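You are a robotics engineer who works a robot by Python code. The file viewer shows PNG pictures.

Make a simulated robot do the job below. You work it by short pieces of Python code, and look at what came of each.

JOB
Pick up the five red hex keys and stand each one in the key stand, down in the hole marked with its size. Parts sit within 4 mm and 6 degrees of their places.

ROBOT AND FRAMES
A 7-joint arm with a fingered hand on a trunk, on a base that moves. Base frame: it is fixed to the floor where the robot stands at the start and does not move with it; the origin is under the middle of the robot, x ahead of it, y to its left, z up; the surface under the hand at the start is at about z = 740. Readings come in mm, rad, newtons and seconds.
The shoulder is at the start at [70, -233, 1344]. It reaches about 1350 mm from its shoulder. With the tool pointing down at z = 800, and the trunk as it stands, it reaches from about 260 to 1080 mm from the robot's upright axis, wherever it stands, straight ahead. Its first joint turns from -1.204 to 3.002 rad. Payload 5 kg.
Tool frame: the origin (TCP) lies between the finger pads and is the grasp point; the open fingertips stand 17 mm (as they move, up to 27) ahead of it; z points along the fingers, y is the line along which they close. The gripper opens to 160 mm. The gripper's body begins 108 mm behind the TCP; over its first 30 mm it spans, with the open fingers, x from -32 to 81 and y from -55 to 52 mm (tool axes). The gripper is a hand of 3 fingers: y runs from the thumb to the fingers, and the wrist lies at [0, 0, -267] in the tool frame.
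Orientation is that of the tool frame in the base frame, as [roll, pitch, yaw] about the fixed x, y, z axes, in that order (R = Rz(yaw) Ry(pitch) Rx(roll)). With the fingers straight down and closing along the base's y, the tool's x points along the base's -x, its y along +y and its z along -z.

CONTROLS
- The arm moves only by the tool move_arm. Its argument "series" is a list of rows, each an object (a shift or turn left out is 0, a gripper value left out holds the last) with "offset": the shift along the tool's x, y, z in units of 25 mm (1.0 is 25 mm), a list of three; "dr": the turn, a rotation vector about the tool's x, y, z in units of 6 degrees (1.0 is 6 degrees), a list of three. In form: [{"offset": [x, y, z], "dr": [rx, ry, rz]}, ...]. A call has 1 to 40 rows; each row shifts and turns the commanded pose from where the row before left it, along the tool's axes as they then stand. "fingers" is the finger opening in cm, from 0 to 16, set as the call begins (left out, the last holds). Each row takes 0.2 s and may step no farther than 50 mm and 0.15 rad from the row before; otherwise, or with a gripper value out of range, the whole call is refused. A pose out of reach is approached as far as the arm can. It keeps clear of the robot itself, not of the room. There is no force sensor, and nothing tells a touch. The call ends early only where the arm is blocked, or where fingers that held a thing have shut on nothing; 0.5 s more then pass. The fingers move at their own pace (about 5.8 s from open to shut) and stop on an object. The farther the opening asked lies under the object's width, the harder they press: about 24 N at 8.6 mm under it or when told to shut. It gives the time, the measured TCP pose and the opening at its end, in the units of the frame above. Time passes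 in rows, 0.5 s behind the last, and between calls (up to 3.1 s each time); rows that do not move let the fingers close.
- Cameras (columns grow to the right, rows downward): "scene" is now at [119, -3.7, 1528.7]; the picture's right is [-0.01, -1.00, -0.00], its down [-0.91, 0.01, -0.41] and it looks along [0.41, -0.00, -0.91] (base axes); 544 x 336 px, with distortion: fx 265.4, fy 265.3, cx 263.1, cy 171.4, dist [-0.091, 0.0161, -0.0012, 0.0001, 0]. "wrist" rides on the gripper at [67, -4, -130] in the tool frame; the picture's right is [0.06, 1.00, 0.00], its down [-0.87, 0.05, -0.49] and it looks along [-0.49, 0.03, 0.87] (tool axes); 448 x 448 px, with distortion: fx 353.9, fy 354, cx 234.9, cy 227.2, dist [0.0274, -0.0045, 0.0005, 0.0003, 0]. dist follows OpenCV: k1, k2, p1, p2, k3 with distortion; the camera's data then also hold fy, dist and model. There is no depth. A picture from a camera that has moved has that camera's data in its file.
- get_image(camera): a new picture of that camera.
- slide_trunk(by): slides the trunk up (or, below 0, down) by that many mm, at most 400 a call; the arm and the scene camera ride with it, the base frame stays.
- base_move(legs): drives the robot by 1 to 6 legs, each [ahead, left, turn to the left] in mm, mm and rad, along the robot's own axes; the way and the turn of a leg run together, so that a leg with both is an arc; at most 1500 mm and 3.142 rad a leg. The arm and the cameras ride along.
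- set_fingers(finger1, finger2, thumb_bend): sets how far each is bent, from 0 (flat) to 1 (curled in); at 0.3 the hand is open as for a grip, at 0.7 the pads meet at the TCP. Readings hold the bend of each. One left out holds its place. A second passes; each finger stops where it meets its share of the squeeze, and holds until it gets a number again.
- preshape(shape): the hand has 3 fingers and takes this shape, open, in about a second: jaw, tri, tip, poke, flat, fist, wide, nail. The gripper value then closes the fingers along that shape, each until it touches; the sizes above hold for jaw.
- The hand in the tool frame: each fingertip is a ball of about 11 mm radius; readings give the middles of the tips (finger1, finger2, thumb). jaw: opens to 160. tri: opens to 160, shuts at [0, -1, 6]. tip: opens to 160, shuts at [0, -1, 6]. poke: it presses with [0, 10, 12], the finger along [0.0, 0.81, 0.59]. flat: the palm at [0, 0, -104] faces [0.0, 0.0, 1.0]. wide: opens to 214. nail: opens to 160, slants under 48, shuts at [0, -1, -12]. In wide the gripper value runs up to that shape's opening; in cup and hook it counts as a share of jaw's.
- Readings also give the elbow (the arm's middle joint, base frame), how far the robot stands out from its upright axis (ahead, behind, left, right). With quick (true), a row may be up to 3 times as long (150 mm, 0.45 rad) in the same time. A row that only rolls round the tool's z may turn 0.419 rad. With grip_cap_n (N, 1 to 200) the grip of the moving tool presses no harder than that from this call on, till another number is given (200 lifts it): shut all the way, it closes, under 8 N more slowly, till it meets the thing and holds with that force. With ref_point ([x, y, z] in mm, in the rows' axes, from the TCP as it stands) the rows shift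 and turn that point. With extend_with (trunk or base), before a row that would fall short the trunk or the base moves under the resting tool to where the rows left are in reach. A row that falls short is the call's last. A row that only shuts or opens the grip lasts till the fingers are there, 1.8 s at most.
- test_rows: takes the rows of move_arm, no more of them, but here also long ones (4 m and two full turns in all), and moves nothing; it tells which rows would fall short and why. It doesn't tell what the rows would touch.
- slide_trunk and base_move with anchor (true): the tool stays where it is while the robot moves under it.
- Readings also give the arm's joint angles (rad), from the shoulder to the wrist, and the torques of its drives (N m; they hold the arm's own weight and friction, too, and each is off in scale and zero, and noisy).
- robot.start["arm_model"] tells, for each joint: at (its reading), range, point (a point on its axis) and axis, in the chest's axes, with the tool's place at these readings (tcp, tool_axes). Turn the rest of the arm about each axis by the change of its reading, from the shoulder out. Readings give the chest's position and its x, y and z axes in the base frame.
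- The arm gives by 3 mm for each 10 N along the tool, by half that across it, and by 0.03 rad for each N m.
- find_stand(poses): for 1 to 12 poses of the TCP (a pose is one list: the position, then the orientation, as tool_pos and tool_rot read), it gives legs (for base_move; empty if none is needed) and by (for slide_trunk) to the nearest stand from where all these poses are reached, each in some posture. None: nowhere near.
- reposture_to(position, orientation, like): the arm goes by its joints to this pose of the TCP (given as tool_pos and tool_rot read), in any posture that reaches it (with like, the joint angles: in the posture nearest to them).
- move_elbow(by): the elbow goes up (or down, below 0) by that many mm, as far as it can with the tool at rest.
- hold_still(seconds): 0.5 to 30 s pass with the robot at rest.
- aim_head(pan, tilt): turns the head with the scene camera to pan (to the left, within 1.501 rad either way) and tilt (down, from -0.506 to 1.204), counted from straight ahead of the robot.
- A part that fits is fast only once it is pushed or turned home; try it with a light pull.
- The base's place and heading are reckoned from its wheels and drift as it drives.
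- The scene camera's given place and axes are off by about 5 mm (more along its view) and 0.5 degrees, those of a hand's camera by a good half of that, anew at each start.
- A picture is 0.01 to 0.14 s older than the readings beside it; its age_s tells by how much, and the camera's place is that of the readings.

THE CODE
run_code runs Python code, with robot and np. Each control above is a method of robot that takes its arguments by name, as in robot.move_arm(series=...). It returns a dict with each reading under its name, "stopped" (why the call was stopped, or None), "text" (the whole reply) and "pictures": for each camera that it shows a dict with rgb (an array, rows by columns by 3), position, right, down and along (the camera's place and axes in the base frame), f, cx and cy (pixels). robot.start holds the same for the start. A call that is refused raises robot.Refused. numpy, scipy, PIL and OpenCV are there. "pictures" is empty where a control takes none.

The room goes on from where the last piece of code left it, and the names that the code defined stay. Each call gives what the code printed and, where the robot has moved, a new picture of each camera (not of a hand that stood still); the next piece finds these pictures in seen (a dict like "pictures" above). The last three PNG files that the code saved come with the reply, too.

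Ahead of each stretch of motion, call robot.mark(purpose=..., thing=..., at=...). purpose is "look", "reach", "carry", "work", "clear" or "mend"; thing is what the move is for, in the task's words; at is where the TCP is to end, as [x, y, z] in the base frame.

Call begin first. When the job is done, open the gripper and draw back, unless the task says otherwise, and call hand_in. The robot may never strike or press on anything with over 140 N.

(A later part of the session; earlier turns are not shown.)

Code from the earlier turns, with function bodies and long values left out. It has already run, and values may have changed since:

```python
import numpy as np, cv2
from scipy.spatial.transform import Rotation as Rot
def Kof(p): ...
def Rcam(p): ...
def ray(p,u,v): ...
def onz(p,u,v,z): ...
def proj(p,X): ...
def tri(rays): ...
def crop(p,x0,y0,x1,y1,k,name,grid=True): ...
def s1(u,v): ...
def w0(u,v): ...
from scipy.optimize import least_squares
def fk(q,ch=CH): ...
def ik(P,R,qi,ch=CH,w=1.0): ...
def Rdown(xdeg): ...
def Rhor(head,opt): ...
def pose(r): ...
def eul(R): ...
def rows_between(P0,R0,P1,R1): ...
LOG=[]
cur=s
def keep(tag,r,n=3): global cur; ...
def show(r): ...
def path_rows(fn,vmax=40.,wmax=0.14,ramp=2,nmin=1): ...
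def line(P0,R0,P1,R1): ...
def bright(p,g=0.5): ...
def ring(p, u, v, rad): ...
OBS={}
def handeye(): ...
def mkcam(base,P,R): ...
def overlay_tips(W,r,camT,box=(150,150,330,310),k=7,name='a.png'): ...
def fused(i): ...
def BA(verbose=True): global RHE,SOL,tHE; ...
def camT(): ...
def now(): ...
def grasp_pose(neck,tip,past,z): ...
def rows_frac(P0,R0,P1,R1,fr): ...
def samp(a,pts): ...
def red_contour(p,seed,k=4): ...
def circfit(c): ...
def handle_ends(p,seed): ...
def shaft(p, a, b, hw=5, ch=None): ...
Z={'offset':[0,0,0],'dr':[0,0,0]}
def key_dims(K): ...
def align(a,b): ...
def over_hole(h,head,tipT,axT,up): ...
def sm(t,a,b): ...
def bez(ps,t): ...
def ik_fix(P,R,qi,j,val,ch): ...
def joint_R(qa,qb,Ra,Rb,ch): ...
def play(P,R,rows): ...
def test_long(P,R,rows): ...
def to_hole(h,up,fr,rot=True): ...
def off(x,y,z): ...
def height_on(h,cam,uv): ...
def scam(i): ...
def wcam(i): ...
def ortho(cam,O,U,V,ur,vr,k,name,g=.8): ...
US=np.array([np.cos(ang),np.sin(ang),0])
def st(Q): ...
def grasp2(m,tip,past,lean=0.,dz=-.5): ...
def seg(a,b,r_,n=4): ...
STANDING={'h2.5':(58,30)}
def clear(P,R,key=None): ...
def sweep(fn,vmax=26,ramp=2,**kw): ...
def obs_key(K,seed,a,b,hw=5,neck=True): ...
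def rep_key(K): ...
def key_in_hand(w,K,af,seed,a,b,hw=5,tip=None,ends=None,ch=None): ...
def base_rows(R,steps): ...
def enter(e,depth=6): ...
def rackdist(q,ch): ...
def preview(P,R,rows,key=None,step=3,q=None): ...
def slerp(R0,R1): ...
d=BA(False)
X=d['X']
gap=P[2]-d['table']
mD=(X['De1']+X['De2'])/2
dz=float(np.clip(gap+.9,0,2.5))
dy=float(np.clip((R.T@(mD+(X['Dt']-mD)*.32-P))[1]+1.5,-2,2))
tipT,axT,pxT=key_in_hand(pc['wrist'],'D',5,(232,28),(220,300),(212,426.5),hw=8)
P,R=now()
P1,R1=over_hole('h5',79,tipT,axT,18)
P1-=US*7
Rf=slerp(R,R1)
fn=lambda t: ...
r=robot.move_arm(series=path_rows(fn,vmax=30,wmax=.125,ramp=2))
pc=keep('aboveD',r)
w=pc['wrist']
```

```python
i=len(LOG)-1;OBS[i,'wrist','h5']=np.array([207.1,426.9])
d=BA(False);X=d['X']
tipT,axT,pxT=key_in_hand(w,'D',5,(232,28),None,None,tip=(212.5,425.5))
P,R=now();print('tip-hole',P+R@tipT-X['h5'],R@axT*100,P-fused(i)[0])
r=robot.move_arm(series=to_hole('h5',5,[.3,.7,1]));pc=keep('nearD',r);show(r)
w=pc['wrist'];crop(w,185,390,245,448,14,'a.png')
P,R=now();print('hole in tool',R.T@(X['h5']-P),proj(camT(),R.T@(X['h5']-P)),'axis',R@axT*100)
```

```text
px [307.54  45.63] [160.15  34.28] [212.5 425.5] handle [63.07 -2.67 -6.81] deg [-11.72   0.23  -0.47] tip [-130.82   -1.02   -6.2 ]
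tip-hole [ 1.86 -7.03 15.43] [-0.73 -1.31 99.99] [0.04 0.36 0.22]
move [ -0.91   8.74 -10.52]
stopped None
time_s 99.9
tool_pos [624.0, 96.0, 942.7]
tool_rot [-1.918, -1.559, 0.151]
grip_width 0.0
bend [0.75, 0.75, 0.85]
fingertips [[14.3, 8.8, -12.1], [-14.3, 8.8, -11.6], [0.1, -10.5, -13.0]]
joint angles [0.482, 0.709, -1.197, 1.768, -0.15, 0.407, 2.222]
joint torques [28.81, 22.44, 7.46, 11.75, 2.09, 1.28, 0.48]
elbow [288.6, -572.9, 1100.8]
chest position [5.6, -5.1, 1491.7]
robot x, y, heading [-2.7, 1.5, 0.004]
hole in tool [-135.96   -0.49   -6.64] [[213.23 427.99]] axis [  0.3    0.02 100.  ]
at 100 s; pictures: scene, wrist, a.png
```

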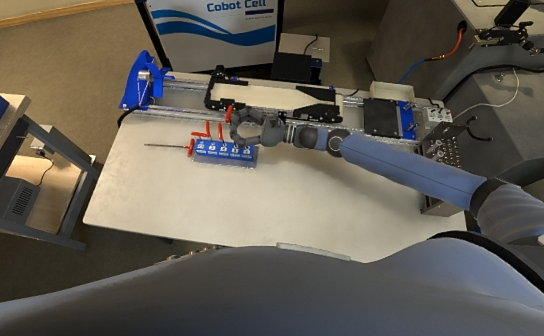

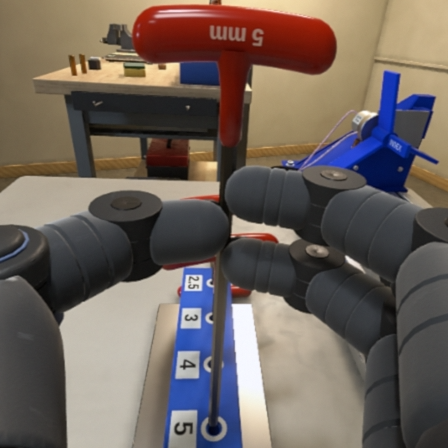

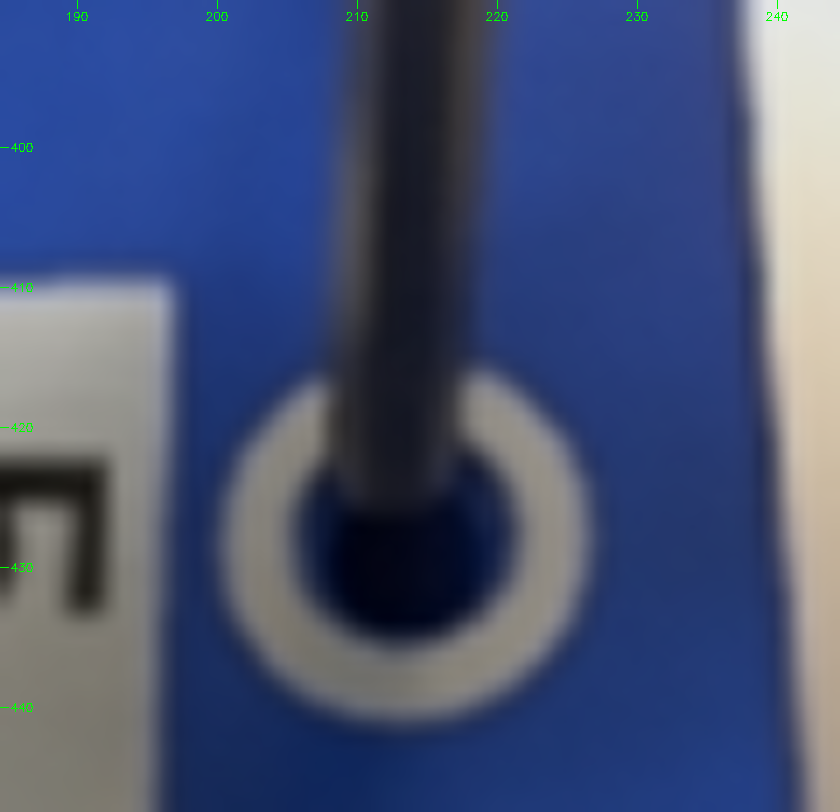

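```python
def key_in_hand(w,K,af,seed,a,b,hw=5,tip=None,ends=None,ch=None,roll=None):
    dims=key_dims(K)
    h=handle_ends(w,seed) if ends is None else ends;t=shaft(w,a,b,hw,ch)[0] if tip is None else np.array(tip);ct=camT()
    def pts(x):
        R=Rot.from_rotvec(x[3:6]).as_matrix();return x[:3]+np.array([[0,dims[0]/2,0],[0,-dims[0]/2,0],[-dims[1],0,0]])@R.T
    def f(x):
        p=pts(x);p[2,2]-=.43*af;return np.r_[(proj(ct,p)-np.array([h[0],h[1],t])).ravel(),0 if roll is None else (np.degrees(x[3])-roll)*.2]
    o=least_squares(f,[40,0,-6,0,0,0.]);p=pts(o.x);ax=(o.x[:3]-p[2])/dims[1]
    print('px',h[0],h[1],t,'handle',o.x[:3],'deg',np.degrees(o.x[3:]),'tip',p[2]);return p[2],ax,t
i=len(LOG)-1;OBS[i,'wrist','h5']=np.array([213.4,428.0])
d=BA(False);X=d['X']
tipT,axT,pxT=key_in_hand(w,'D',5,(232,28),None,None,tip=(212.4,425.9),roll=3.6)
P,R=now();e=P+R@tipT-X['h5'];print('tip-hole',e,R@axT*100)
h0=handle_ends(w,(232,28));tq0=np.array(cur['joint torques'])
r=robot.move_arm(series=enter(e,7));pc=keep('inD',r);show(r)
w=pc['wrist'];crop(w,185,380,245,440,14,'a.png');h1=handle_ends(w,(232,28));dt=np.array(r['joint torques'])-tq0;print(h1,dt)
if np.abs(h1[0]-h0[0]).max()<1.5 and dt[4]+dt[5]>-.7:
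    P,R=now();e=P+R@tipT-X['h5'];print(e);rest=52.3+e[2]
    r=robot.move_arm(series=base_rows(R,[[0,0,-rest*f] for f in(.12,.2,.22,.2,.14,.08,.04)]));pc=keep('deepD',r);show(r)
    w=pc['wrist'];crop(w,100,0,360,448,2.6,'b.png');print(handle_ends(w,(232,28)));P,R=now();print(P+R@tipT-X['h5'])
```

```text
px [307.47  45.65] [160.02  34.32] [212.4 425.9] handle [63.   -1.58 -4.67] deg [ 3.55 -0.51 -0.12] tip [-130.89   -1.13   -6.39]
tip-hole [-0.6   0.4   5.08] [ 1.15  1.07 99.99]
stopped None
time_s 101.3
tool_pos [623.6, 95.1, 930.9]
tool_rot [-1.875, -1.56, 0.111]
grip_width 0.0
bend [0.75, 0.75, 0.85]
fingertips [[15.3, 8.0, -12.2], [-16.0, 8.5, -11.9], [0.1, -10.5, -13.0]]
joint angles [0.476, 0.7, -1.201, 1.744, -0.15, 0.424, 2.21]
joint torques [28.68, 21.21, 7.94, 11.43, 2.04, 1.37, 0.44]
elbow [290.9, -568.1, 1098.0]
chest position [5.6, -5.2, 1491.7]
robot x, y, heading [-2.7, 1.5, 0.004]
(array([305.59,  45.17]), array([158.78,  34.43]), array([227.12, 146.21]), (np.float64(28.589593176003596), np.float64(28.59089713446814))) [-0.13 -1.23  0.48 -0.32 -0.05  0.09 -0.04]
at 101 s; pictures: scene, wrist, a.png
```

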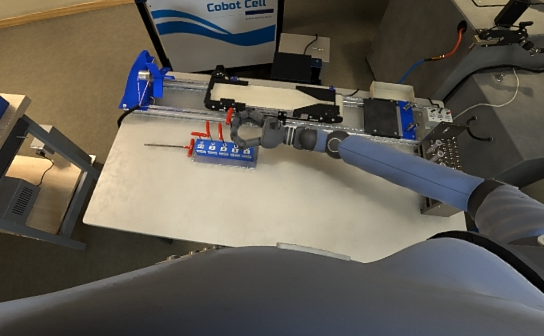

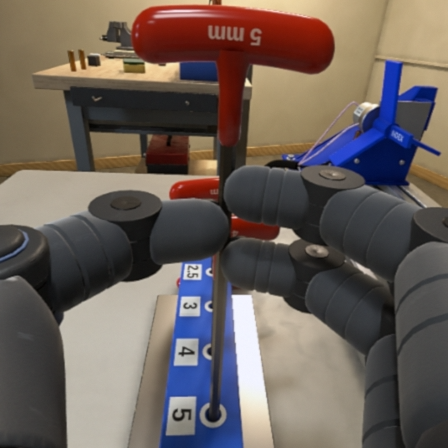

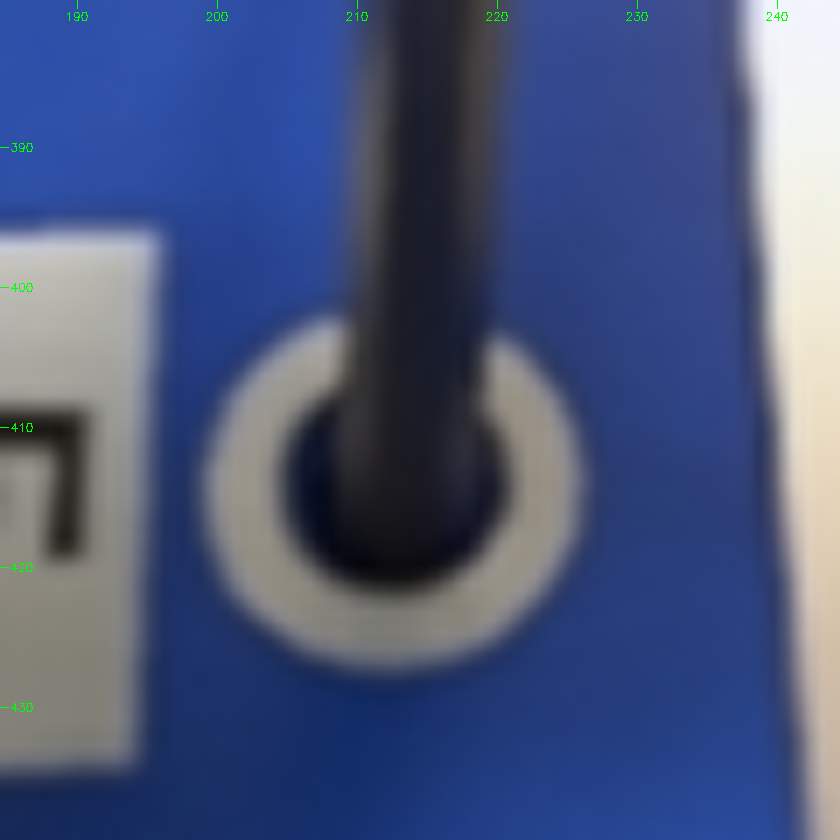

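```python
i=len(LOG)-1;OBS[i,'wrist','h5']=np.array([212.6,414.3])
d=BA(False);X=d['X']
P,R=now();e=P+R@tipT-X['h5'];print(e);rest=52.4+e[2]
r=robot.move_arm(series=base_rows(R,[[-.5*f,-.4*f,-rest*f] for f in(.12,.2,.22,.2,.14,.08,.04)]));pc=keep('deepD',r);show(r)
w=pc['wrist'];crop(w,100,0,360,448,2.6,'b.png');print(handle_ends(w,(232,28)));P,R=now();print(P+R@tipT-X['h5'])
```

```text
[ 0.05 -0.41 -6.69]
stopped None
time_s 102.9
tool_pos [623.6, 95.3, 886.0]
tool_rot [-1.78, -1.56, 0.018]
grip_width 0.0
bend [0.75, 0.75, 0.84]
fingertips [[15.3, 8.0, -12.2], [-16.0, 8.5, -11.9], [0.1, -10.5, -13.0]]
joint angles [0.464, 0.668, -1.227, 1.655, -0.134, 0.483, 2.175]
joint torques [26.3, 22.45, 6.07, 10.28, 1.35, 0.64, 0.42]
elbow [290.1, -554.3, 1084.0]
chest position [5.4, -5.1, 1491.4]
robot x, y, heading [-2.7, 1.5, 0.004]
(array([305.86,  45.11]), array([170.63,  83.72]), array([216.32, 199.3 ]), (np.float64(28.482013050686827), np.float64(62.46519262746171)))
[ -0.2    0.12 -51.54]
at 103 s; pictures: scene, wrist, b.png
```

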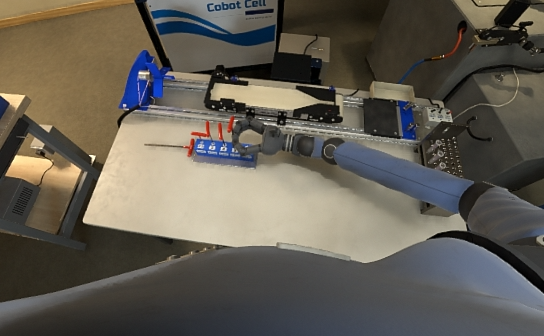

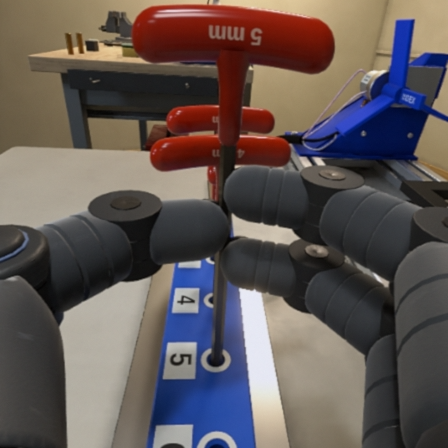

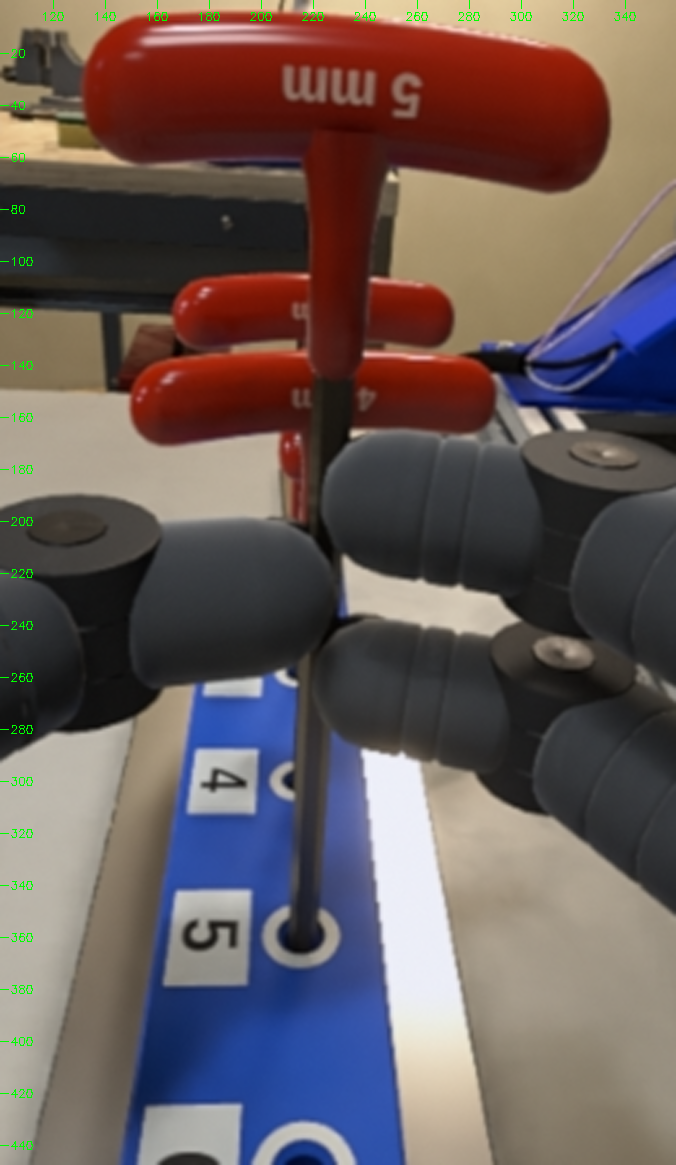

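```python
i=len(LOG)-1;OBS[i,'wrist','h5']=np.array([215.3,359.4])
P,R=now();Pb=P-R[:,2]*35+[0,0,10]
robot.mark(purpose='clear',thing='5 mm red hex key',at=[float(v) for v in Pb])
r=robot.move_arm(series=[Z,off(0,0,-5),off(1,0,-10),off(3,0,-12),off(6,0,-8)],fingers=2.0);pc=keep('outD',r);show(r)
w=pc['wrist'];crop(w,100,0,350,448,2.6,'a.png')
d=BA(False);X=d['X'];STANDING['h5']=(143,32)
mA=(X['Ae1']+X['Ae2'])/2
Pg,Rg=grasp2(mA,X['At'],75,3,dz=.5);Ph=Pg-Rg[:,2]*85+Rg[:,0]*14;print(Pg,clear(Pg,Rg))
P,R=now();qa=np.array(cur['joint angles']);CH2=np.array(cur['chest position'])
qb,e=ik_fix(Ph,Rg,np.array([1.25,-.1,-1.9,1.4,-1.2,-.2,0]),2,-2.0,CH2);print(qb)
Rf=joint_R(qa,qb,R,Rg,CH2)
fn=lambda t:(bez([P,P+[-25,-50,110],[560,70,1090],Ph+[-30,0,230],Ph],t),Rf(sm(t,.0,.9)*.4+.6*np.clip((t-.02)/.88,0,1)))
rows=path_rows(fn,vmax=32,wmax=.147,ramp=2);print(len(rows))
preview(P,R,rows,step=2);print(test_long(P,R,rows+[rows_between(Ph,Rg,Pg,Rg)]))
```

```text
stopped None
time_s 105.4
tool_pos [617.9, 61.7, 894.5]
tool_rot [-2.036, -1.559, 0.27]
grip_width 19.4
bend [0.7, 0.71, 0.55]
fingertips [[15.1, 20.9, -12.4], [-15.1, 20.3, -12.7], [0.0, -22.0, -13.5]]
joint angles [0.449, 0.726, -1.204, 1.693, -0.141, 0.501, 2.182]
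joint torques [26.93, 23.4, 7.05, 11.36, 1.77, 1.33, 0.45]
elbow [275.8, -581.2, 1097.9]
chest position [5.3, -5.5, 1491.3]
robot x, y, heading [-2.7, 1.5, 0.004]
[656.48 353.72 740.49] {'table': -2, 'stand': 60, 'conv': 60, 'keys': 19}
[ 1.35 -0.3  -2.    1.07 -1.16  0.03 -0.07]
28
1 [616.  57. 904.] [ 0.45  0.74 -1.2   1.7  -0.15  0.5   2.19] 0 elb [ 274. -587. 1102.] rack 125 {'table': 117, 'stand': 70, 'conv': 73, 'keys': 20}
3 [605.  47. 948.] [ 0.56  0.8  -1.25  1.79 -0.24  0.48  2.06] 0 elb [ 302. -615. 1146.] rack 159 {'table': 171, 'stand': 118, 'conv': 112, 'keys': 15}
5 [597.  52. 982.] [ 0.71  0.82 -1.31  1.84 -0.37  0.46  1.87] 0 elb [ 344. -622. 1187.] rack 203 {'table': 211, 'stand': 149, 'conv': 157, 'keys': 17}
7 [ 593.   67. 1004.] [ 0.85  0.79 -1.38  1.85 -0.5   0.45  1.69] 0 elb [ 391. -610. 1221.] rack 247 {'table': 228, 'stand': 165, 'conv': 180, 'keys': 37}
9 [ 592.   88. 1019.] [ 0.99  0.74 -1.45  1.85 -0.61  0.43  1.5 ] 0 elb [ 440. -586. 1254.] rack 290 {'table': 241, 'stand': 176, 'conv': 200, 'keys': 39}
11 [ 593.  112. 1028.] [ 1.12  0.66 -1.52  1.83 -0.72  0.41  1.31] 0 elb [ 490. -550. 1289.] rack 333 {'table': 249, 'stand': 183, 'conv': 210, 'keys': 35}
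13 [ 595.  139. 1031.] [ 1.23  0.56 -1.59  1.8  -0.8   0.38  1.13] 0 elb [ 537. -502. 1327.] rack 378 {'table': 254, 'stand': 188, 'conv': 204, 'keys': 38}
15 [ 600.  169. 1030.] [ 1.34  0.44 -1.66  1.76 -0.88  0.34  0.95] 0 elb [ 577. -443. 1366.] rack 432 {'table': 257, 'stand': 191, 'conv': 199, 'keys': 42}
17 [ 606.  202. 1022.] [ 1.43  0.31 -1.74  1.7  -0.94  0.31  0.78] 0 elb [ 608. -373. 1406.] rack 494 {'table': 256, 'stand': 190, 'conv': 193, 'keys': 58}
19 [ 614.  236. 1007.] [ 1.5   0.17 -1.82  1.63 -0.98  0.27  0.61] 0 elb [ 627. -293. 1443.] rack 563 {'table': 249, 'stand': 183, 'conv': 183, 'keys': 78}
21 [624. 271. 983.] [ 1.56  0.   -1.91  1.53 -1.02  0.24  0.43] 0 elb [ 630. -203. 1471.] rack 633 {'table': 233, 'stand': 168, 'conv': 165, 'keys': 77}
23 [637. 307. 942.] [ 1.58 -0.18 -2.03  1.4  -1.04  0.2   0.25] 0 elb [ 616. -105. 1480.] rack 660 {'table': 197, 'stand': 144, 'conv': 135, 'keys': 86}
25 [650. 332. 886.] [ 1.54 -0.3  -2.13  1.25 -1.03  0.19  0.13] 0 elb [ 594.  -38. 1455.] rack 668 {'table': 144, 'stand': 105, 'conv': 98, 'keys': 64}
27 [658. 339. 836.] [ 1.47 -0.34 -2.18  1.14 -1.    0.19  0.08] 0 elb [ 582.  -18. 1417.] rack 663 {'table': 93, 'stand': 79, 'conv': 65, 'keys': 65}
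28 [660. 339. 825.] [ 1.45 -0.35 -2.19  1.11 -0.99  0.19  0.07] 0 elb [ 580.  -15. 1409.] rack 662 {'table': 83, 'stand': 76, 'conv': 60, 'keys': 62}
every row is in reach
at 105 s; pictures: scene, wrist, a.png
```

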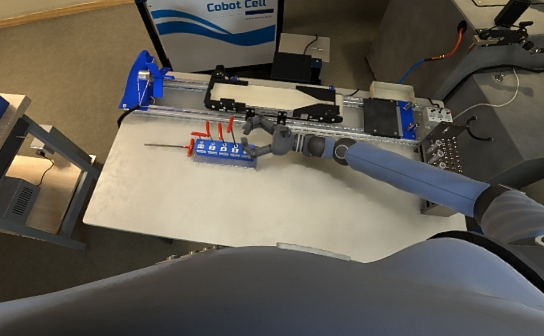

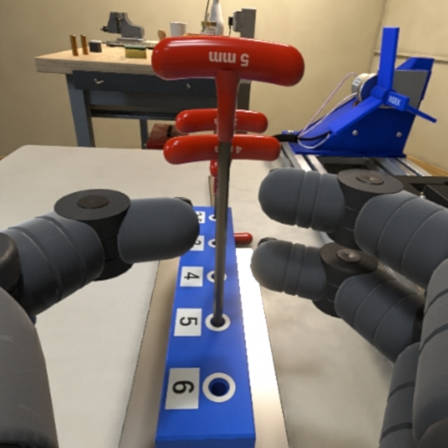

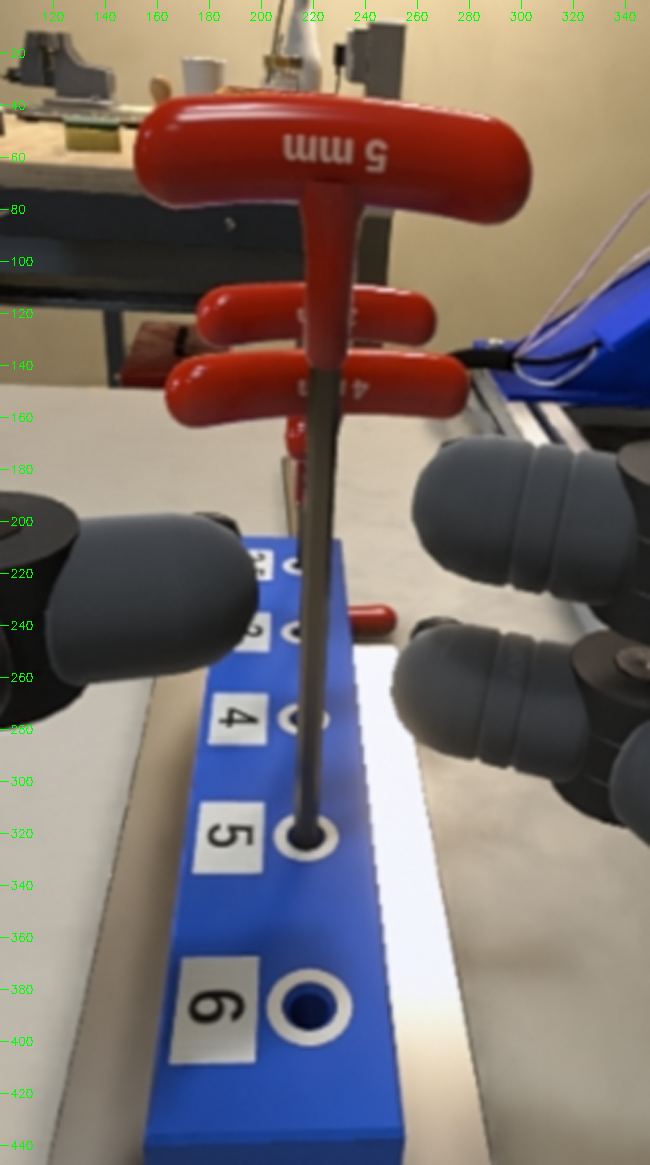

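```python
i=len(LOG)-1;o=ring(w,218.3,386.5,22);print(o);OBS[i,'wrist','h6']=o[0];OBS[i,'wrist','h5']=np.array([217.2,321.6])
fn=lambda t:(bez([P,P+[-25,-60,115],[555,70,1095],Ph+[-30,0,230],Ph],t),Rf(sm(t,.0,.9)*.4+.6*np.clip((t-.02)/.88,0,1)))
robot.mark(purpose='reach',thing='6 mm red hex key',at=[float(v) for v in Pg])
r=sweep(fn,vmax=32);pc=keep('hoverA',r);show(r)
w=pc['wrist'];crop(w,120,0,350,340,3.5,'a.png')
```

```text
(array([218.57, 386.61]), array([218.6 , 386.99]), array([18.46, 20.78]), array([29.46, 32.83]))
rows 28 0.147
stopped None
time_s 112.2
tool_pos [660.5, 338.4, 824.3]
tool_rot [3.095, -0.002, -1.672]
grip_width 19.4
bend [0.7, 0.71, 0.55]
fingertips [[15.1, 20.9, -12.4], [-15.1, 20.3, -12.7], [0.0, -22.0, -13.5]]
joint angles [1.395, -0.304, -2.072, 1.122, -1.096, 0.079, 0.009]
joint torques [47.23, 3.1, 8.79, -2.95, -0.06, 0.05, 0.43]
elbow [582.2, -33.7, 1383.5]
chest position [8.2, -0.6, 1491.4]
robot x, y, heading [-2.7, 1.5, 0.004]
at 112 s; pictures: scene, wrist, a.png
```

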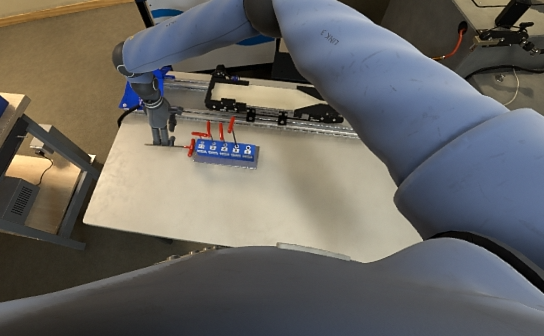

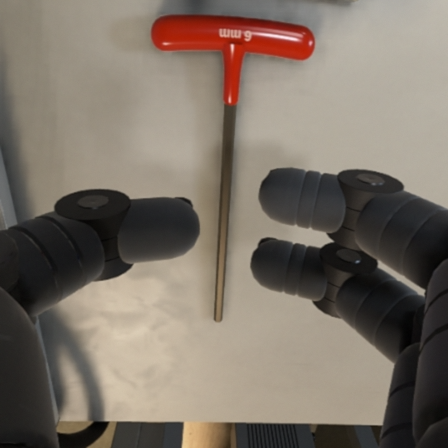

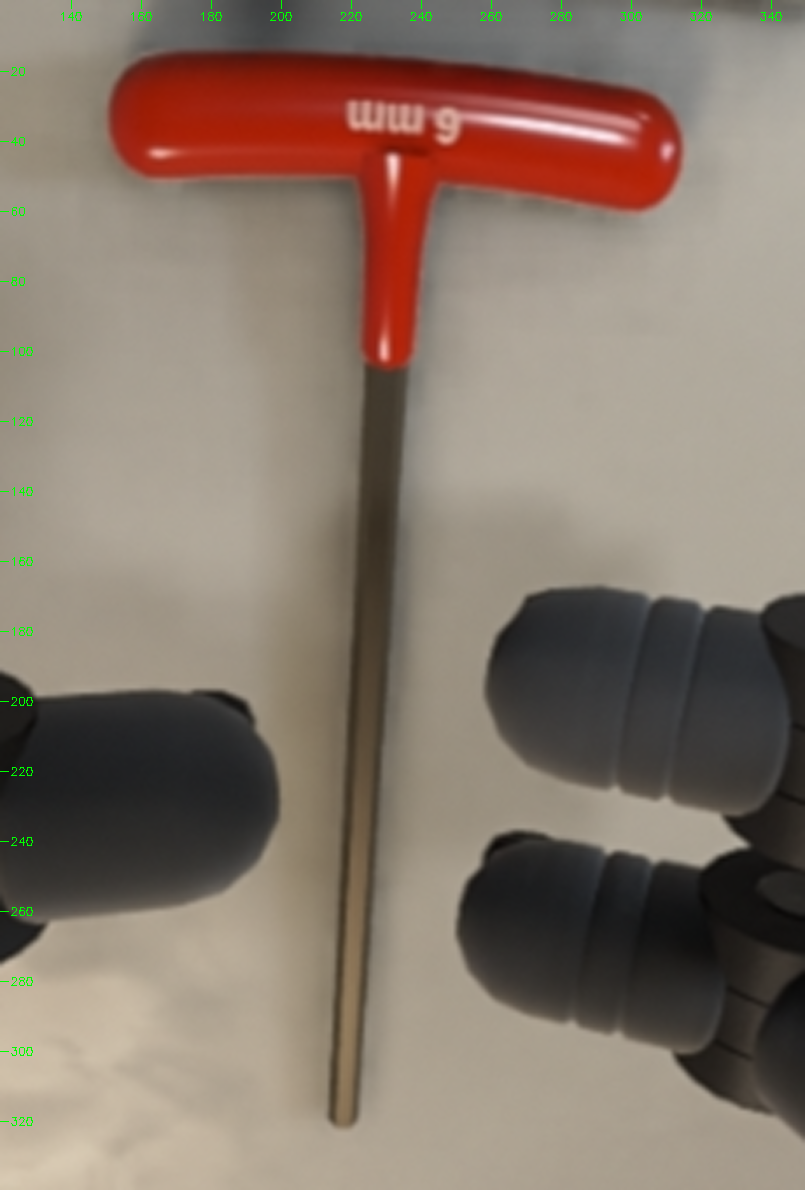

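```python
for i_,c_ in((0,'scene'),(0,'wrist'),(2,'wrist')): OBS[i_,c_,'Ae1'],OBS[i_,c_,'Ae2']=OBS[i_,c_,'Ae2'],OBS[i_,c_,'Ae1']
obs_key('A',(232,26),(229,115),(217.5,322),hw=8,neck=True)
OBS[0,'wrist','An']=np.array([413.9,70.3])
d=BA();X=d['X'];rep_key('A')
mA=(X['Ae1']+X['Ae2'])/2
Pg,Rg=grasp2(mA,X['At'],73,3,dz=.6);print(Pg,clear(Pg,Rg))
P,R=now();Rf=slerp(R,Rg)
qs=[(bez([P,Pg-Rg[:,2]*45,Pg],t),Rf(t)) for t in[0,.12,.34,.56,.74,.86,.93,.975,1]];print([clear(*q_)['keys'] for q_ in qs])
rows=[{k:[float(x) for x in v] for k,v in rows_between(*a,*b).items()} for a,b in zip(qs,qs[1:])]
r=robot.move_arm(series=rows,fingers=1.6);pc=keep('downA',r);show(r);print(now()[0])
crop(bright(pc['wrist'],.7),70,0,390,448,2.6,'a.png')
```

```text
(array([296.85,  42.65]), array([168.39,  33.29]), array([229.75, 105.29]), (np.float64(17.69870461634081), np.float64(17.993465824243412))) (array([217.42, 321.8 ]), array([229.34, 115.02]), np.float64(8.799999999999969))
res 0 scene Ae2 [0.   0.67]
res 0 wrist Ct [-0.96  0.48]
res 0 wrist Ae1 [-1.91  1.83]
res 0 wrist Ae2 [ 0.3  -1.04]
res 2 wrist Bt [0.68 0.18]
res 2 wrist At [0.18 0.99]
res 2 wrist Ae2 [ 0.79 -0.08]
res 14 wrist Be1 [0.61 0.19]
res 41 wrist Ae1 [1.32 0.83]
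res 41 wrist Ae2 [-1.01  0.  ]
chi2 115.03192385985638 173
he [-0.15  1.78  1.41 -4.6  -0.37 -5.82] [0.36 0.22 0.31 0.97 1.11 1.12]
scene [ 3.37 -1.87 -2.13 -3.7   1.23  3.44]
stand [626.64 132.82 806.8    1.43  43.91 740.06] [0.2  0.29 0.38 0.   0.06 0.44] 81.95804298174004
e1 [617.4  281.63 746.17] [60.93 32.39 80.98]
e2 [684.81 274.68 746.7 ] [ 61.02 -35.28  77.17]
n [654.46 310.61 748.51] [28.35 -1.39 76.96]
t [670.89 475.77 745.49] [-137.63   -1.13   79.77]
tcp [659.68 338.68 825.41] dims (np.float64(67.77763416257325), np.float64(198.60791799253934))
[656.57 350.97 740.66] {'table': -2, 'stand': 59, 'conv': 60, 'keys': 16}
[62, 58, 50, 36, 26, 21, 18, 17, 16]
stopped None
time_s 114.3
tool_pos [655.6, 350.7, 740.0]
tool_rot [3.09, -0.004, -1.671]
grip_width 15.7
bend [0.71, 0.71, 0.57]
fingertips [[16.2, 18.0, -11.7], [-14.2, 18.5, -11.8], [-0.2, -19.8, -12.6]]
joint angles [1.243, -0.363, -2.101, 0.909, -1.073, 0.044, -0.117]
joint torques [45.66, -3.01, 6.13, -2.78, 0.1, 0.06, 0.39]
elbow [549.4, -3.0, 1310.0]
chest position [5.9, 0.4, 1493.7]
robot x, y, heading [-2.7, 1.5, 0.004]
[656.26 350.51 740.23]
at 114 s; pictures: scene, wrist, a.png
```

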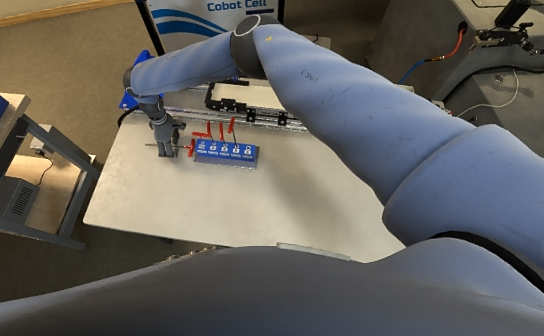

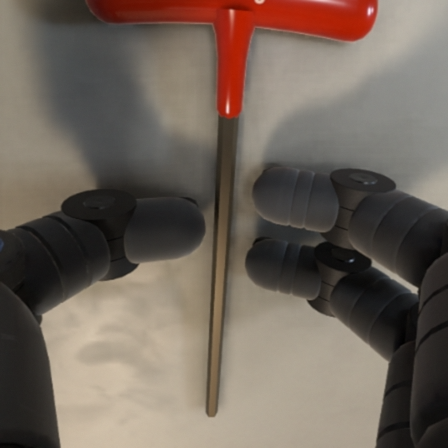

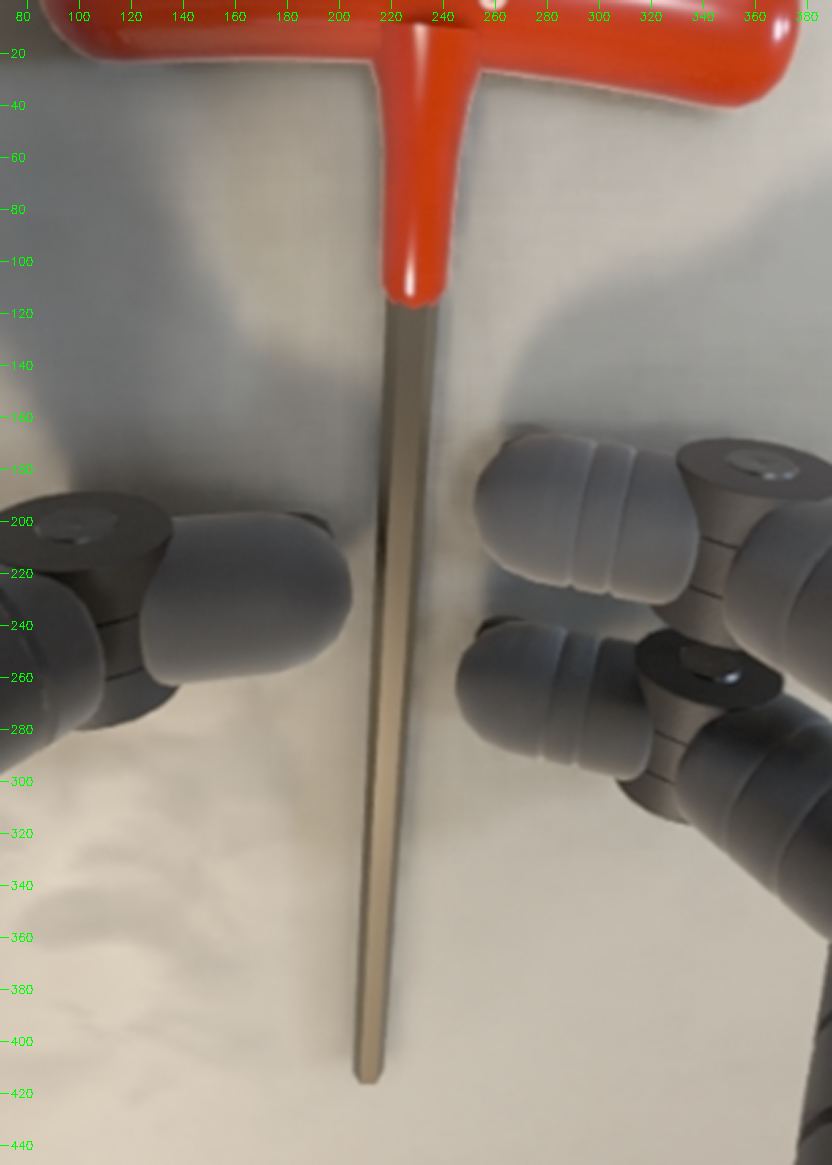

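```python
for i_,c_ in((0,'scene'),(0,'wrist'),(2,'wrist')): OBS.pop((i_,c_,'Ae1'));OBS.pop((i_,c_,'Ae2'))
def neck_px(w,seed):
    c=red_contour(w,seed);c=c[(np.abs(c[:,0]-seed[0])<16)&(c[:,1]<seed[1]+25)];return c[c[:,1]>c[:,1].max()-1.0].mean(0)
w=pc['wrist'];i=len(LOG)-1
OBS[i,'wrist','An']=neck_px(w,(229,100));t=shaft(w,(218,300),(211,416.5),9);print(OBS[i,'wrist','An'],t);OBS[i,'wrist','At']=t[0]
d=BA();X=d['X'];rep_key('A')
P,R=now();gap=P[2]-d['table'];print('gap',gap)
dz=float(np.clip(gap+.9,0,2.5));dy=float(np.clip((R.T@(X['An']*.75+X['At']*.25-P))[1]+1.5,-2,2));print(dy,dz)
r=robot.move_arm(series=[off(0,dy,dz),Z,Z],fingers=0,grip_cap_n=5);pc=keep('shutA',r);show(r)
crop(bright(pc['wrist'],.7),70,0,390,448,2.6,'a.png')
robot.mark(purpose='carry',thing='6 mm red hex key',at=[617,51,881])
r=robot.move_arm(series=[off(0,0,-4),off(0,0,-8),off(0,0,-8)],grip_cap_n=10);pc=keep('liftA',r);show(r)
crop(bright(pc['wrist'],.7),70,0,390,448,2.6,'b.png')
```

```text
[229.   118.51] (array([210.84, 416.59]), array([217.57, 299.97]), np.float64(12.099999999999957))
res 0 wrist Ct [-1.03  0.52]
res 2 wrist Bt [0.64 0.1 ]
res 2 wrist At [0.03 0.8 ]
res 14 wrist Be1 [0.61 0.17]
res 0 wrist An [-0.4   0.74]
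chi2 83.81403009306278 165
he [-0.04  1.72  1.5  -4.8  -0.4  -5.86] [0.36 0.22 0.31 0.98 1.11 1.13]
scene [ 2.34 -2.   -2.41 -3.34  0.03  3.23]
stand [626.61 132.92 806.88   1.43  43.92 739.87] [0.21 0.29 0.39 0.   0.06 0.46] 81.95470402121647
e1 [618.26 280.78 745.87] [73.09 30.99 -3.99]
e2 [684.53 274.27 745.87] [ 72.93 -35.51  -7.43]
n [654.56 309.74 750.73] [ 40.66  -1.93 -10.67]
t [671.17 475.79 745.34] [-126.23   -2.08   -5.82]
tcp [656.16 350.41 740.04] dims (np.float64(66.58733400924403), np.float64(199.24411532545085))
gap 0.17578560772983565
-0.47031158746570356 1.0757856077298356
stopped None
time_s 115.4
tool_pos [656.1, 350.0, 739.8]
tool_rot [3.09, -0.004, -1.671]
grip_width 1.3
bend [0.74, 0.75, 0.85]
fingertips [[14.8, 9.9, -11.7], [-14.7, 10.0, -12.4], [0.0, -11.6, -14.1]]
joint angles [1.243, -0.363, -2.101, 0.909, -1.072, 0.044, -0.117]
joint torques [46.05, -2.66, 6.05, -2.84, 0.04, 0.0, 0.42]
elbow [552.4, -5.3, 1310.6]
chest position [5.7, 0.4, 1493.6]
robot x, y, heading [-2.7, 1.5, 0.004]
stopped None
time_s 116.5
tool_pos [657.5, 350.2, 758.7]
tool_rot [3.09, -0.003, -1.671]
grip_width 0.1
bend [0.75, 0.75, 0.85]
fingertips [[14.5, 9.1, -13.1], [-15.3, 8.8, -12.1], [-0.6, -11.6, -13.0]]
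joint angles [1.269, -0.349, -2.08, 0.948, -1.087, 0.038, -0.101]
joint torques [48.63, -1.12, 7.58, -2.57, -0.01, 0.02, 0.51]
elbow [562.1, -11.8, 1320.7]
chest position [6.1, 0.3, 1493.6]
robot x, y, heading [-2.7, 1.5, 0.004]
at 116 s; pictures: scene, wrist, a.png, b.png
```

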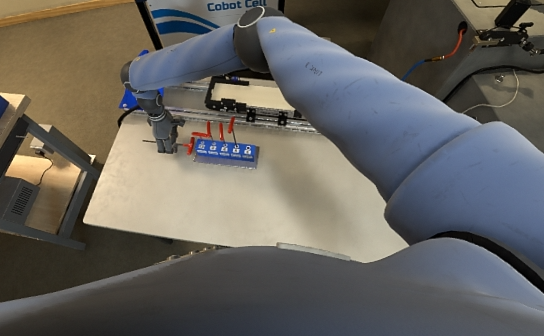

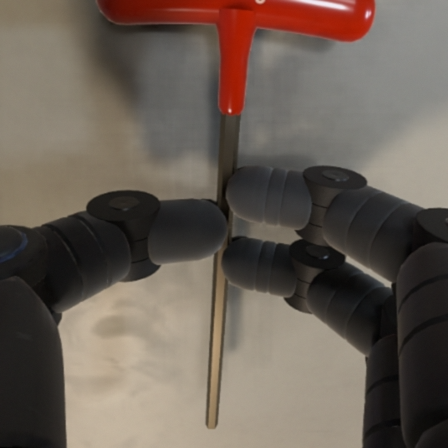

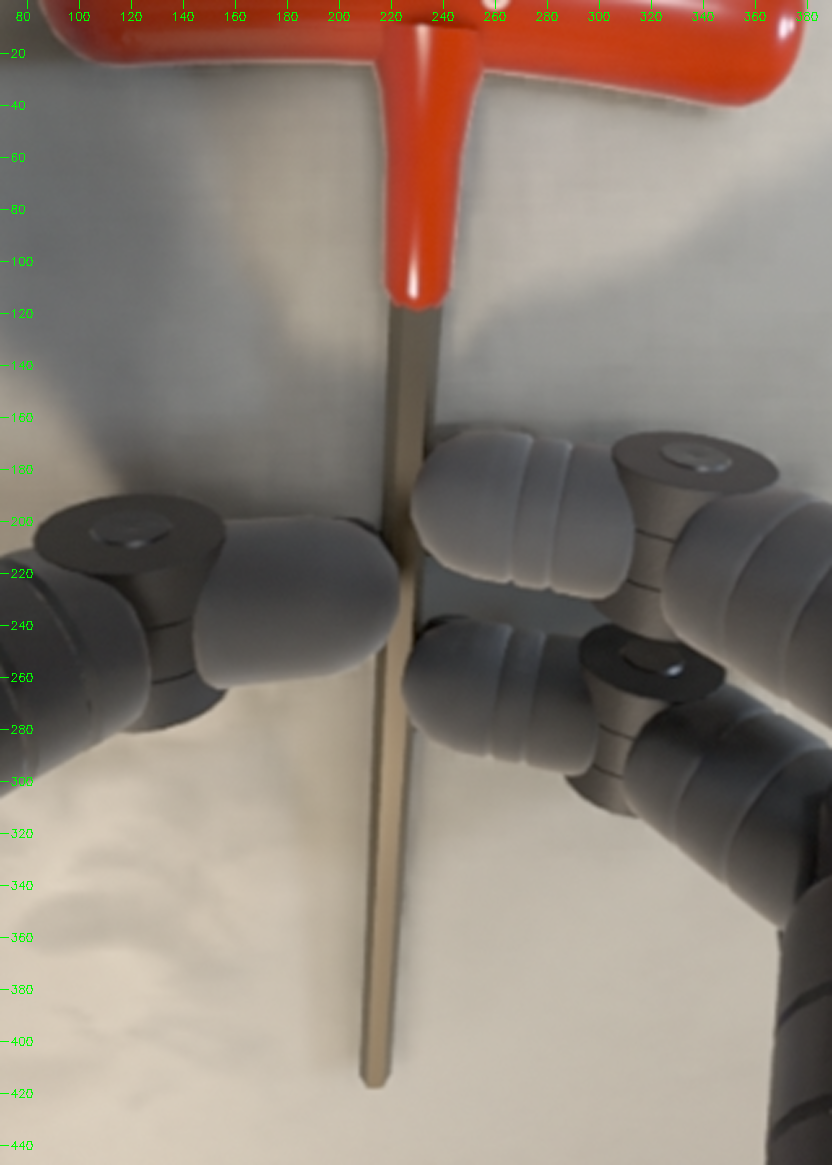

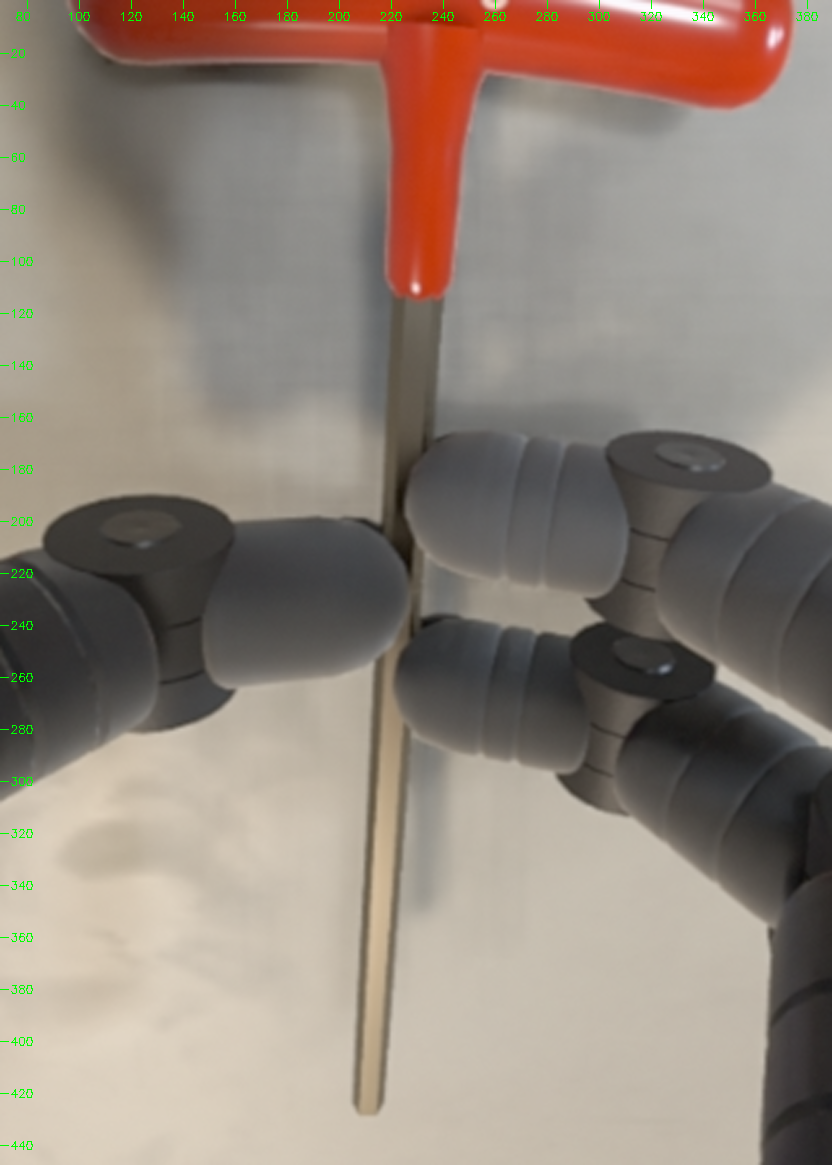

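```python
def hwidth(w):
    c=red_contour(w,(232,40));out=[]
    for lo,hi in((1,3),):
        l=c[(c[:,1]>lo)&(c[:,1]<hi)&(c[:,0]<150),0].min();r_=c[(c[:,1]>1)&(c[:,1]<20),0].max();out.append(r_-l)
    return out[0]
iD=[i for i,l in enumerate(LOG) if l[0]=='downA'][0];Pd,Rd=SOL['tool'][iD];ct=camT()
Hd=Rd.T@((X['Ae1']+X['Ae2'])/2-Pd);Td=Rd.T@(X['At']-Pd)+[0,0,2.6];LA=np.linalg.norm(Hd-Td)
Nd=onz(ct,*OBS[iD,'wrist','An'],Hd[2]+(Td[2]-Hd[2])*.16-3.3);dn=Hd[0]-Nd[0];wd=hwidth(LOG[iD][2]['wrist']);print(Hd,Td,LA,dn,wd)
def A_in_hand(w,tip):
    n=neck_px(w,(230,100));hz=ct['position'][2]+(Hd[2]-ct['position'][2])*wd/hwidth(w)
    def pts(x):
        u=np.array([-1,x[3],x[4]]);u/=np.linalg.norm(u);return x[:3]+u*dn,x[:3]+u*LA,u
    def f(x):
        N,T,u=pts(x);return np.r_[(proj(ct,[N-[0,0,3.3],T-[0,0,2.6]])-np.array([n,tip])).ravel(),x[2]-hz]
    o=least_squares(f,[73,0,-5,0,0.]);N,T,u=pts(o.x);print('neck',n,'handle',o.x[:3],'tip',T,'at pinch',o.x[:3]+u*o.x[0],'ax',-u*100);return T,-u
A_in_hand(LOG[-2][2]['wrist'],shaft(LOG[-2][2]['wrist'],(220,300),(213.5,418),9)[0])
t=shaft(pc['wrist'],(218,300),(211,428.5),9)[0];print(t);tipT,axT=A_in_hand(pc['wrist'],t)
w2=robot.get_image(camera='wrist');print(w2.get('time_s'));w2=w2['pictures']['wrist'];print(shaft(w2,(218,300),(211,428.5),9)[0],hwidth(w2),hwidth(pc['wrist']))
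P,R=now();qa=np.array(cur['joint angles']);CH2=np.array(cur['chest position'])
P1,R1=over_hole('h6',79,tipT,axT,18);P1-=US*8
qb,e=ik_fix(P1,R1,np.array([.6,.8,-1.4,1.8,0,.4,2.3]),2,-1.4,CH2)
Rf=joint_R(qa,qb,R,R1,CH2)
fn=lambda t:(bez([P,P+[0,15,230],[560,260,1090],[560,-20,1050],P1+[-10,-50,40],P1],t),Rf(sm(t,.1,.98)*.5+.5*np.clip((t-.12)/.86,0,1)))
rows=path_rows(fn,vmax=27,wmax=.125,ramp=2);print(len(rows),P1)
q=preview(P,R,rows,tipT,2)
preview(P1,R1,[off(-23,0,0)]*3+[off(0,0,-18)]*2,None,2,q)
print(test_long(P,R,rows+[rows_between(P1,R1,P1-[0,0,75],R1)]))
```

```text
[73.01 -2.26 -5.71] [-126.23   -2.08   -3.22] 199.25963694626722 32.804491116520126 290.0
neck [230.38 119.24] handle [73.   -1.61 -6.56] tip [-126.24   -0.64   -4.33] at pinch [ 0.01 -1.25 -5.74] ax [99.99 -0.48 -1.12]
[210.81 428.54]
neck [232.88 115.12] handle [73.35 -0.42  0.19] tip [-125.62   -1.81  -10.5 ] at pinch [ 0.11 -0.93 -3.74] ax [99.85  0.7   5.37]
None
[210.8  428.59] 276.5 276.75
34 [614.82  41.53 950.89]
1 [658. 351. 767.] [ 1.27 -0.35 -2.08  0.95 -1.09  0.05 -0.11] 0 elb [ 559.   -9. 1326.] rack 641 {'hand': {'table': 25, 'stand': 80, 'conv': 59, 'keys': 29}, 'key': [29, 106, 134, 125]}
3 [656. 351. 811.] [ 1.33 -0.32 -2.03  1.04 -1.13  0.04 -0.06] 0 elb [ 573.  -21. 1354.] rack 646 {'hand': {'table': 69, 'stand': 82, 'conv': 61, 'keys': 63}, 'key': [73, 107, 136, 109]}
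5 [650. 345. 863.] [ 1.4  -0.28 -1.98  1.16 -1.18  0.04 -0.  ] 0 elb [ 589.  -41. 1388.] rack 650 {'hand': {'table': 121, 'stand': 98, 'conv': 88, 'keys': 71}, 'key': [125, 117, 142, 93]}
7 [639. 329. 913.] [ 1.43 -0.19 -1.89  1.29 -1.2   0.06  0.12] 0 elb [ 608.  -90. 1407.] rack 642 {'hand': {'table': 169, 'stand': 127, 'conv': 118, 'keys': 79}, 'key': [175, 137, 160, 91]}
9 [626. 303. 956.] [ 1.42 -0.05 -1.78  1.43 -1.2   0.08  0.3 ] 0 elb [ 622. -165. 1405.] rack 608 {'hand': {'table': 210, 'stand': 150, 'conv': 149, 'keys': 84}, 'key': [217, 161, 176, 103]}
11 [615. 272. 986.] [ 1.39  0.09 -1.69  1.55 -1.18  0.11  0.47] 0 elb [ 622. -241. 1387.] rack 546 {'hand': {'table': 233, 'stand': 167, 'conv': 172, 'keys': 72}, 'key': [247, 182, 187, 98]}
13 [ 605.  241. 1006.] [ 1.33  0.22 -1.61  1.64 -1.15  0.14  0.64] 0 elb [ 610. -314. 1361.] rack 483 {'hand': {'table': 246, 'stand': 180, 'conv': 189, 'keys': 74}, 'key': [266, 200, 190, 101]}
15 [ 597.  209. 1019.] [ 1.26  0.34 -1.53  1.72 -1.1   0.18  0.8 ] 0 elb [ 587. -380. 1332.] rack 423 {'hand': {'table': 253, 'stand': 187, 'conv': 199, 'keys': 56}, 'key': [279, 213, 186, 107]}
17 [ 592.  177. 1027.] [ 1.18  0.45 -1.46  1.78 -1.04  0.21  0.95] 0 elb [ 555. -441. 1301.] rack 371 {'hand': {'table': 256, 'stand': 190, 'conv': 206, 'keys': 43}, 'key': [273, 213, 176, 91]}
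19 [ 587.  146. 1031.] [ 1.1   0.55 -1.39  1.83 -0.98  0.25  1.1 ] 0 elb [ 515. -494. 1273.] rack 327 {'hand': {'table': 256, 'stand': 190, 'conv': 213, 'keys': 40}, 'key': [260, 203, 161, 71]}
21 [ 585.  116. 1032.] [ 1.    0.65 -1.33  1.87 -0.9   0.29  1.24] 0 elb [ 470. -540. 1247.] rack 293 {'hand': {'table': 254, 'stand': 188, 'conv': 219, 'keys': 41}, 'key': [241, 185, 144, 47]}
23 [ 584.   88. 1029.] [ 0.89  0.73 -1.26  1.89 -0.8   0.33  1.39] 0 elb [ 422. -577. 1224.] rack 269 {'hand': {'table': 251, 'stand': 186, 'conv': 219, 'keys': 49}, 'key': [218, 162, 127, 26]}
25 [ 586.   62. 1023.] [ 0.78  0.79 -1.2   1.9  -0.7   0.37  1.54] 0 elb [ 374. -605. 1204.] rack 244 {'hand': {'table': 245, 'stand': 182, 'conv': 207, 'keys': 56}, 'key': [193, 135, 113, 22]}
27 [ 589.   40. 1013.] [ 0.66  0.83 -1.13  1.9  -0.59  0.42  1.7 ] 0 elb [ 328. -623. 1184.] rack 217 {'hand': {'table': 237, 'stand': 177, 'conv': 188, 'keys': 53}, 'key': [167, 106, 107, 34]}
29 [595.  24. 999.] [ 0.53  0.85 -1.07  1.87 -0.48  0.46  1.85] 0 elb [ 287. -629. 1161.] rack 185 {'hand': {'table': 228, 'stand': 169, 'conv': 170, 'keys': 50}, 'key': [140, 79, 111, 45]}
31 [604.  20. 980.] [ 0.41  0.82 -1.    1.83 -0.38  0.5   2.01] 0 elb [ 251. -619. 1129.] rack 151 {'hand': {'table': 197, 'stand': 151, 'conv': 135, 'keys': 43}, 'key': [113, 50, 122, 44]}
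33 [613.  35. 957.] [ 0.33  0.75 -0.96  1.77 -0.3   0.53  2.13] 0 elb [ 229. -590. 1092.] rack 128 {'hand': {'table': 150, 'stand': 122, 'conv': 103, 'keys': 25}, 'key': [87, 21, 137, 26]}
34 [615.  42. 951.] [ 0.32  0.73 -0.96  1.76 -0.3   0.53  2.13] 0 elb [ 230. -584. 1086.] rack 127 {'hand': {'table': 143, 'stand': 116, 'conv': 98, 'keys': 18}, 'key': [81, 15, 137, 19]}
1 [615.  43. 928.] [ 0.32  0.72 -0.98  1.71 -0.3   0.55  2.1 ] 0 elb [ 231. -576. 1080.] rack 122 {'table': 120, 'stand': 93, 'conv': 83, 'keys': 20}
3 [616.  45. 882.] [ 0.32  0.68 -1.01  1.62 -0.3   0.61  2.06] 0 elb [ 234. -559. 1067.] rack 116 {'table': 74, 'stand': 47, 'conv': 64, 'keys': 42}
5 [609.  10. 880.] [ 0.31  0.73 -1.    1.62 -0.3   0.65  2.06] 0 elb [ 222. -580. 1080.] rack 108 {'table': 72, 'stand': 51, 'conv': 66, 'keys': 71}
every row is in reach
at 116 s; pictures: scene, wrist
```

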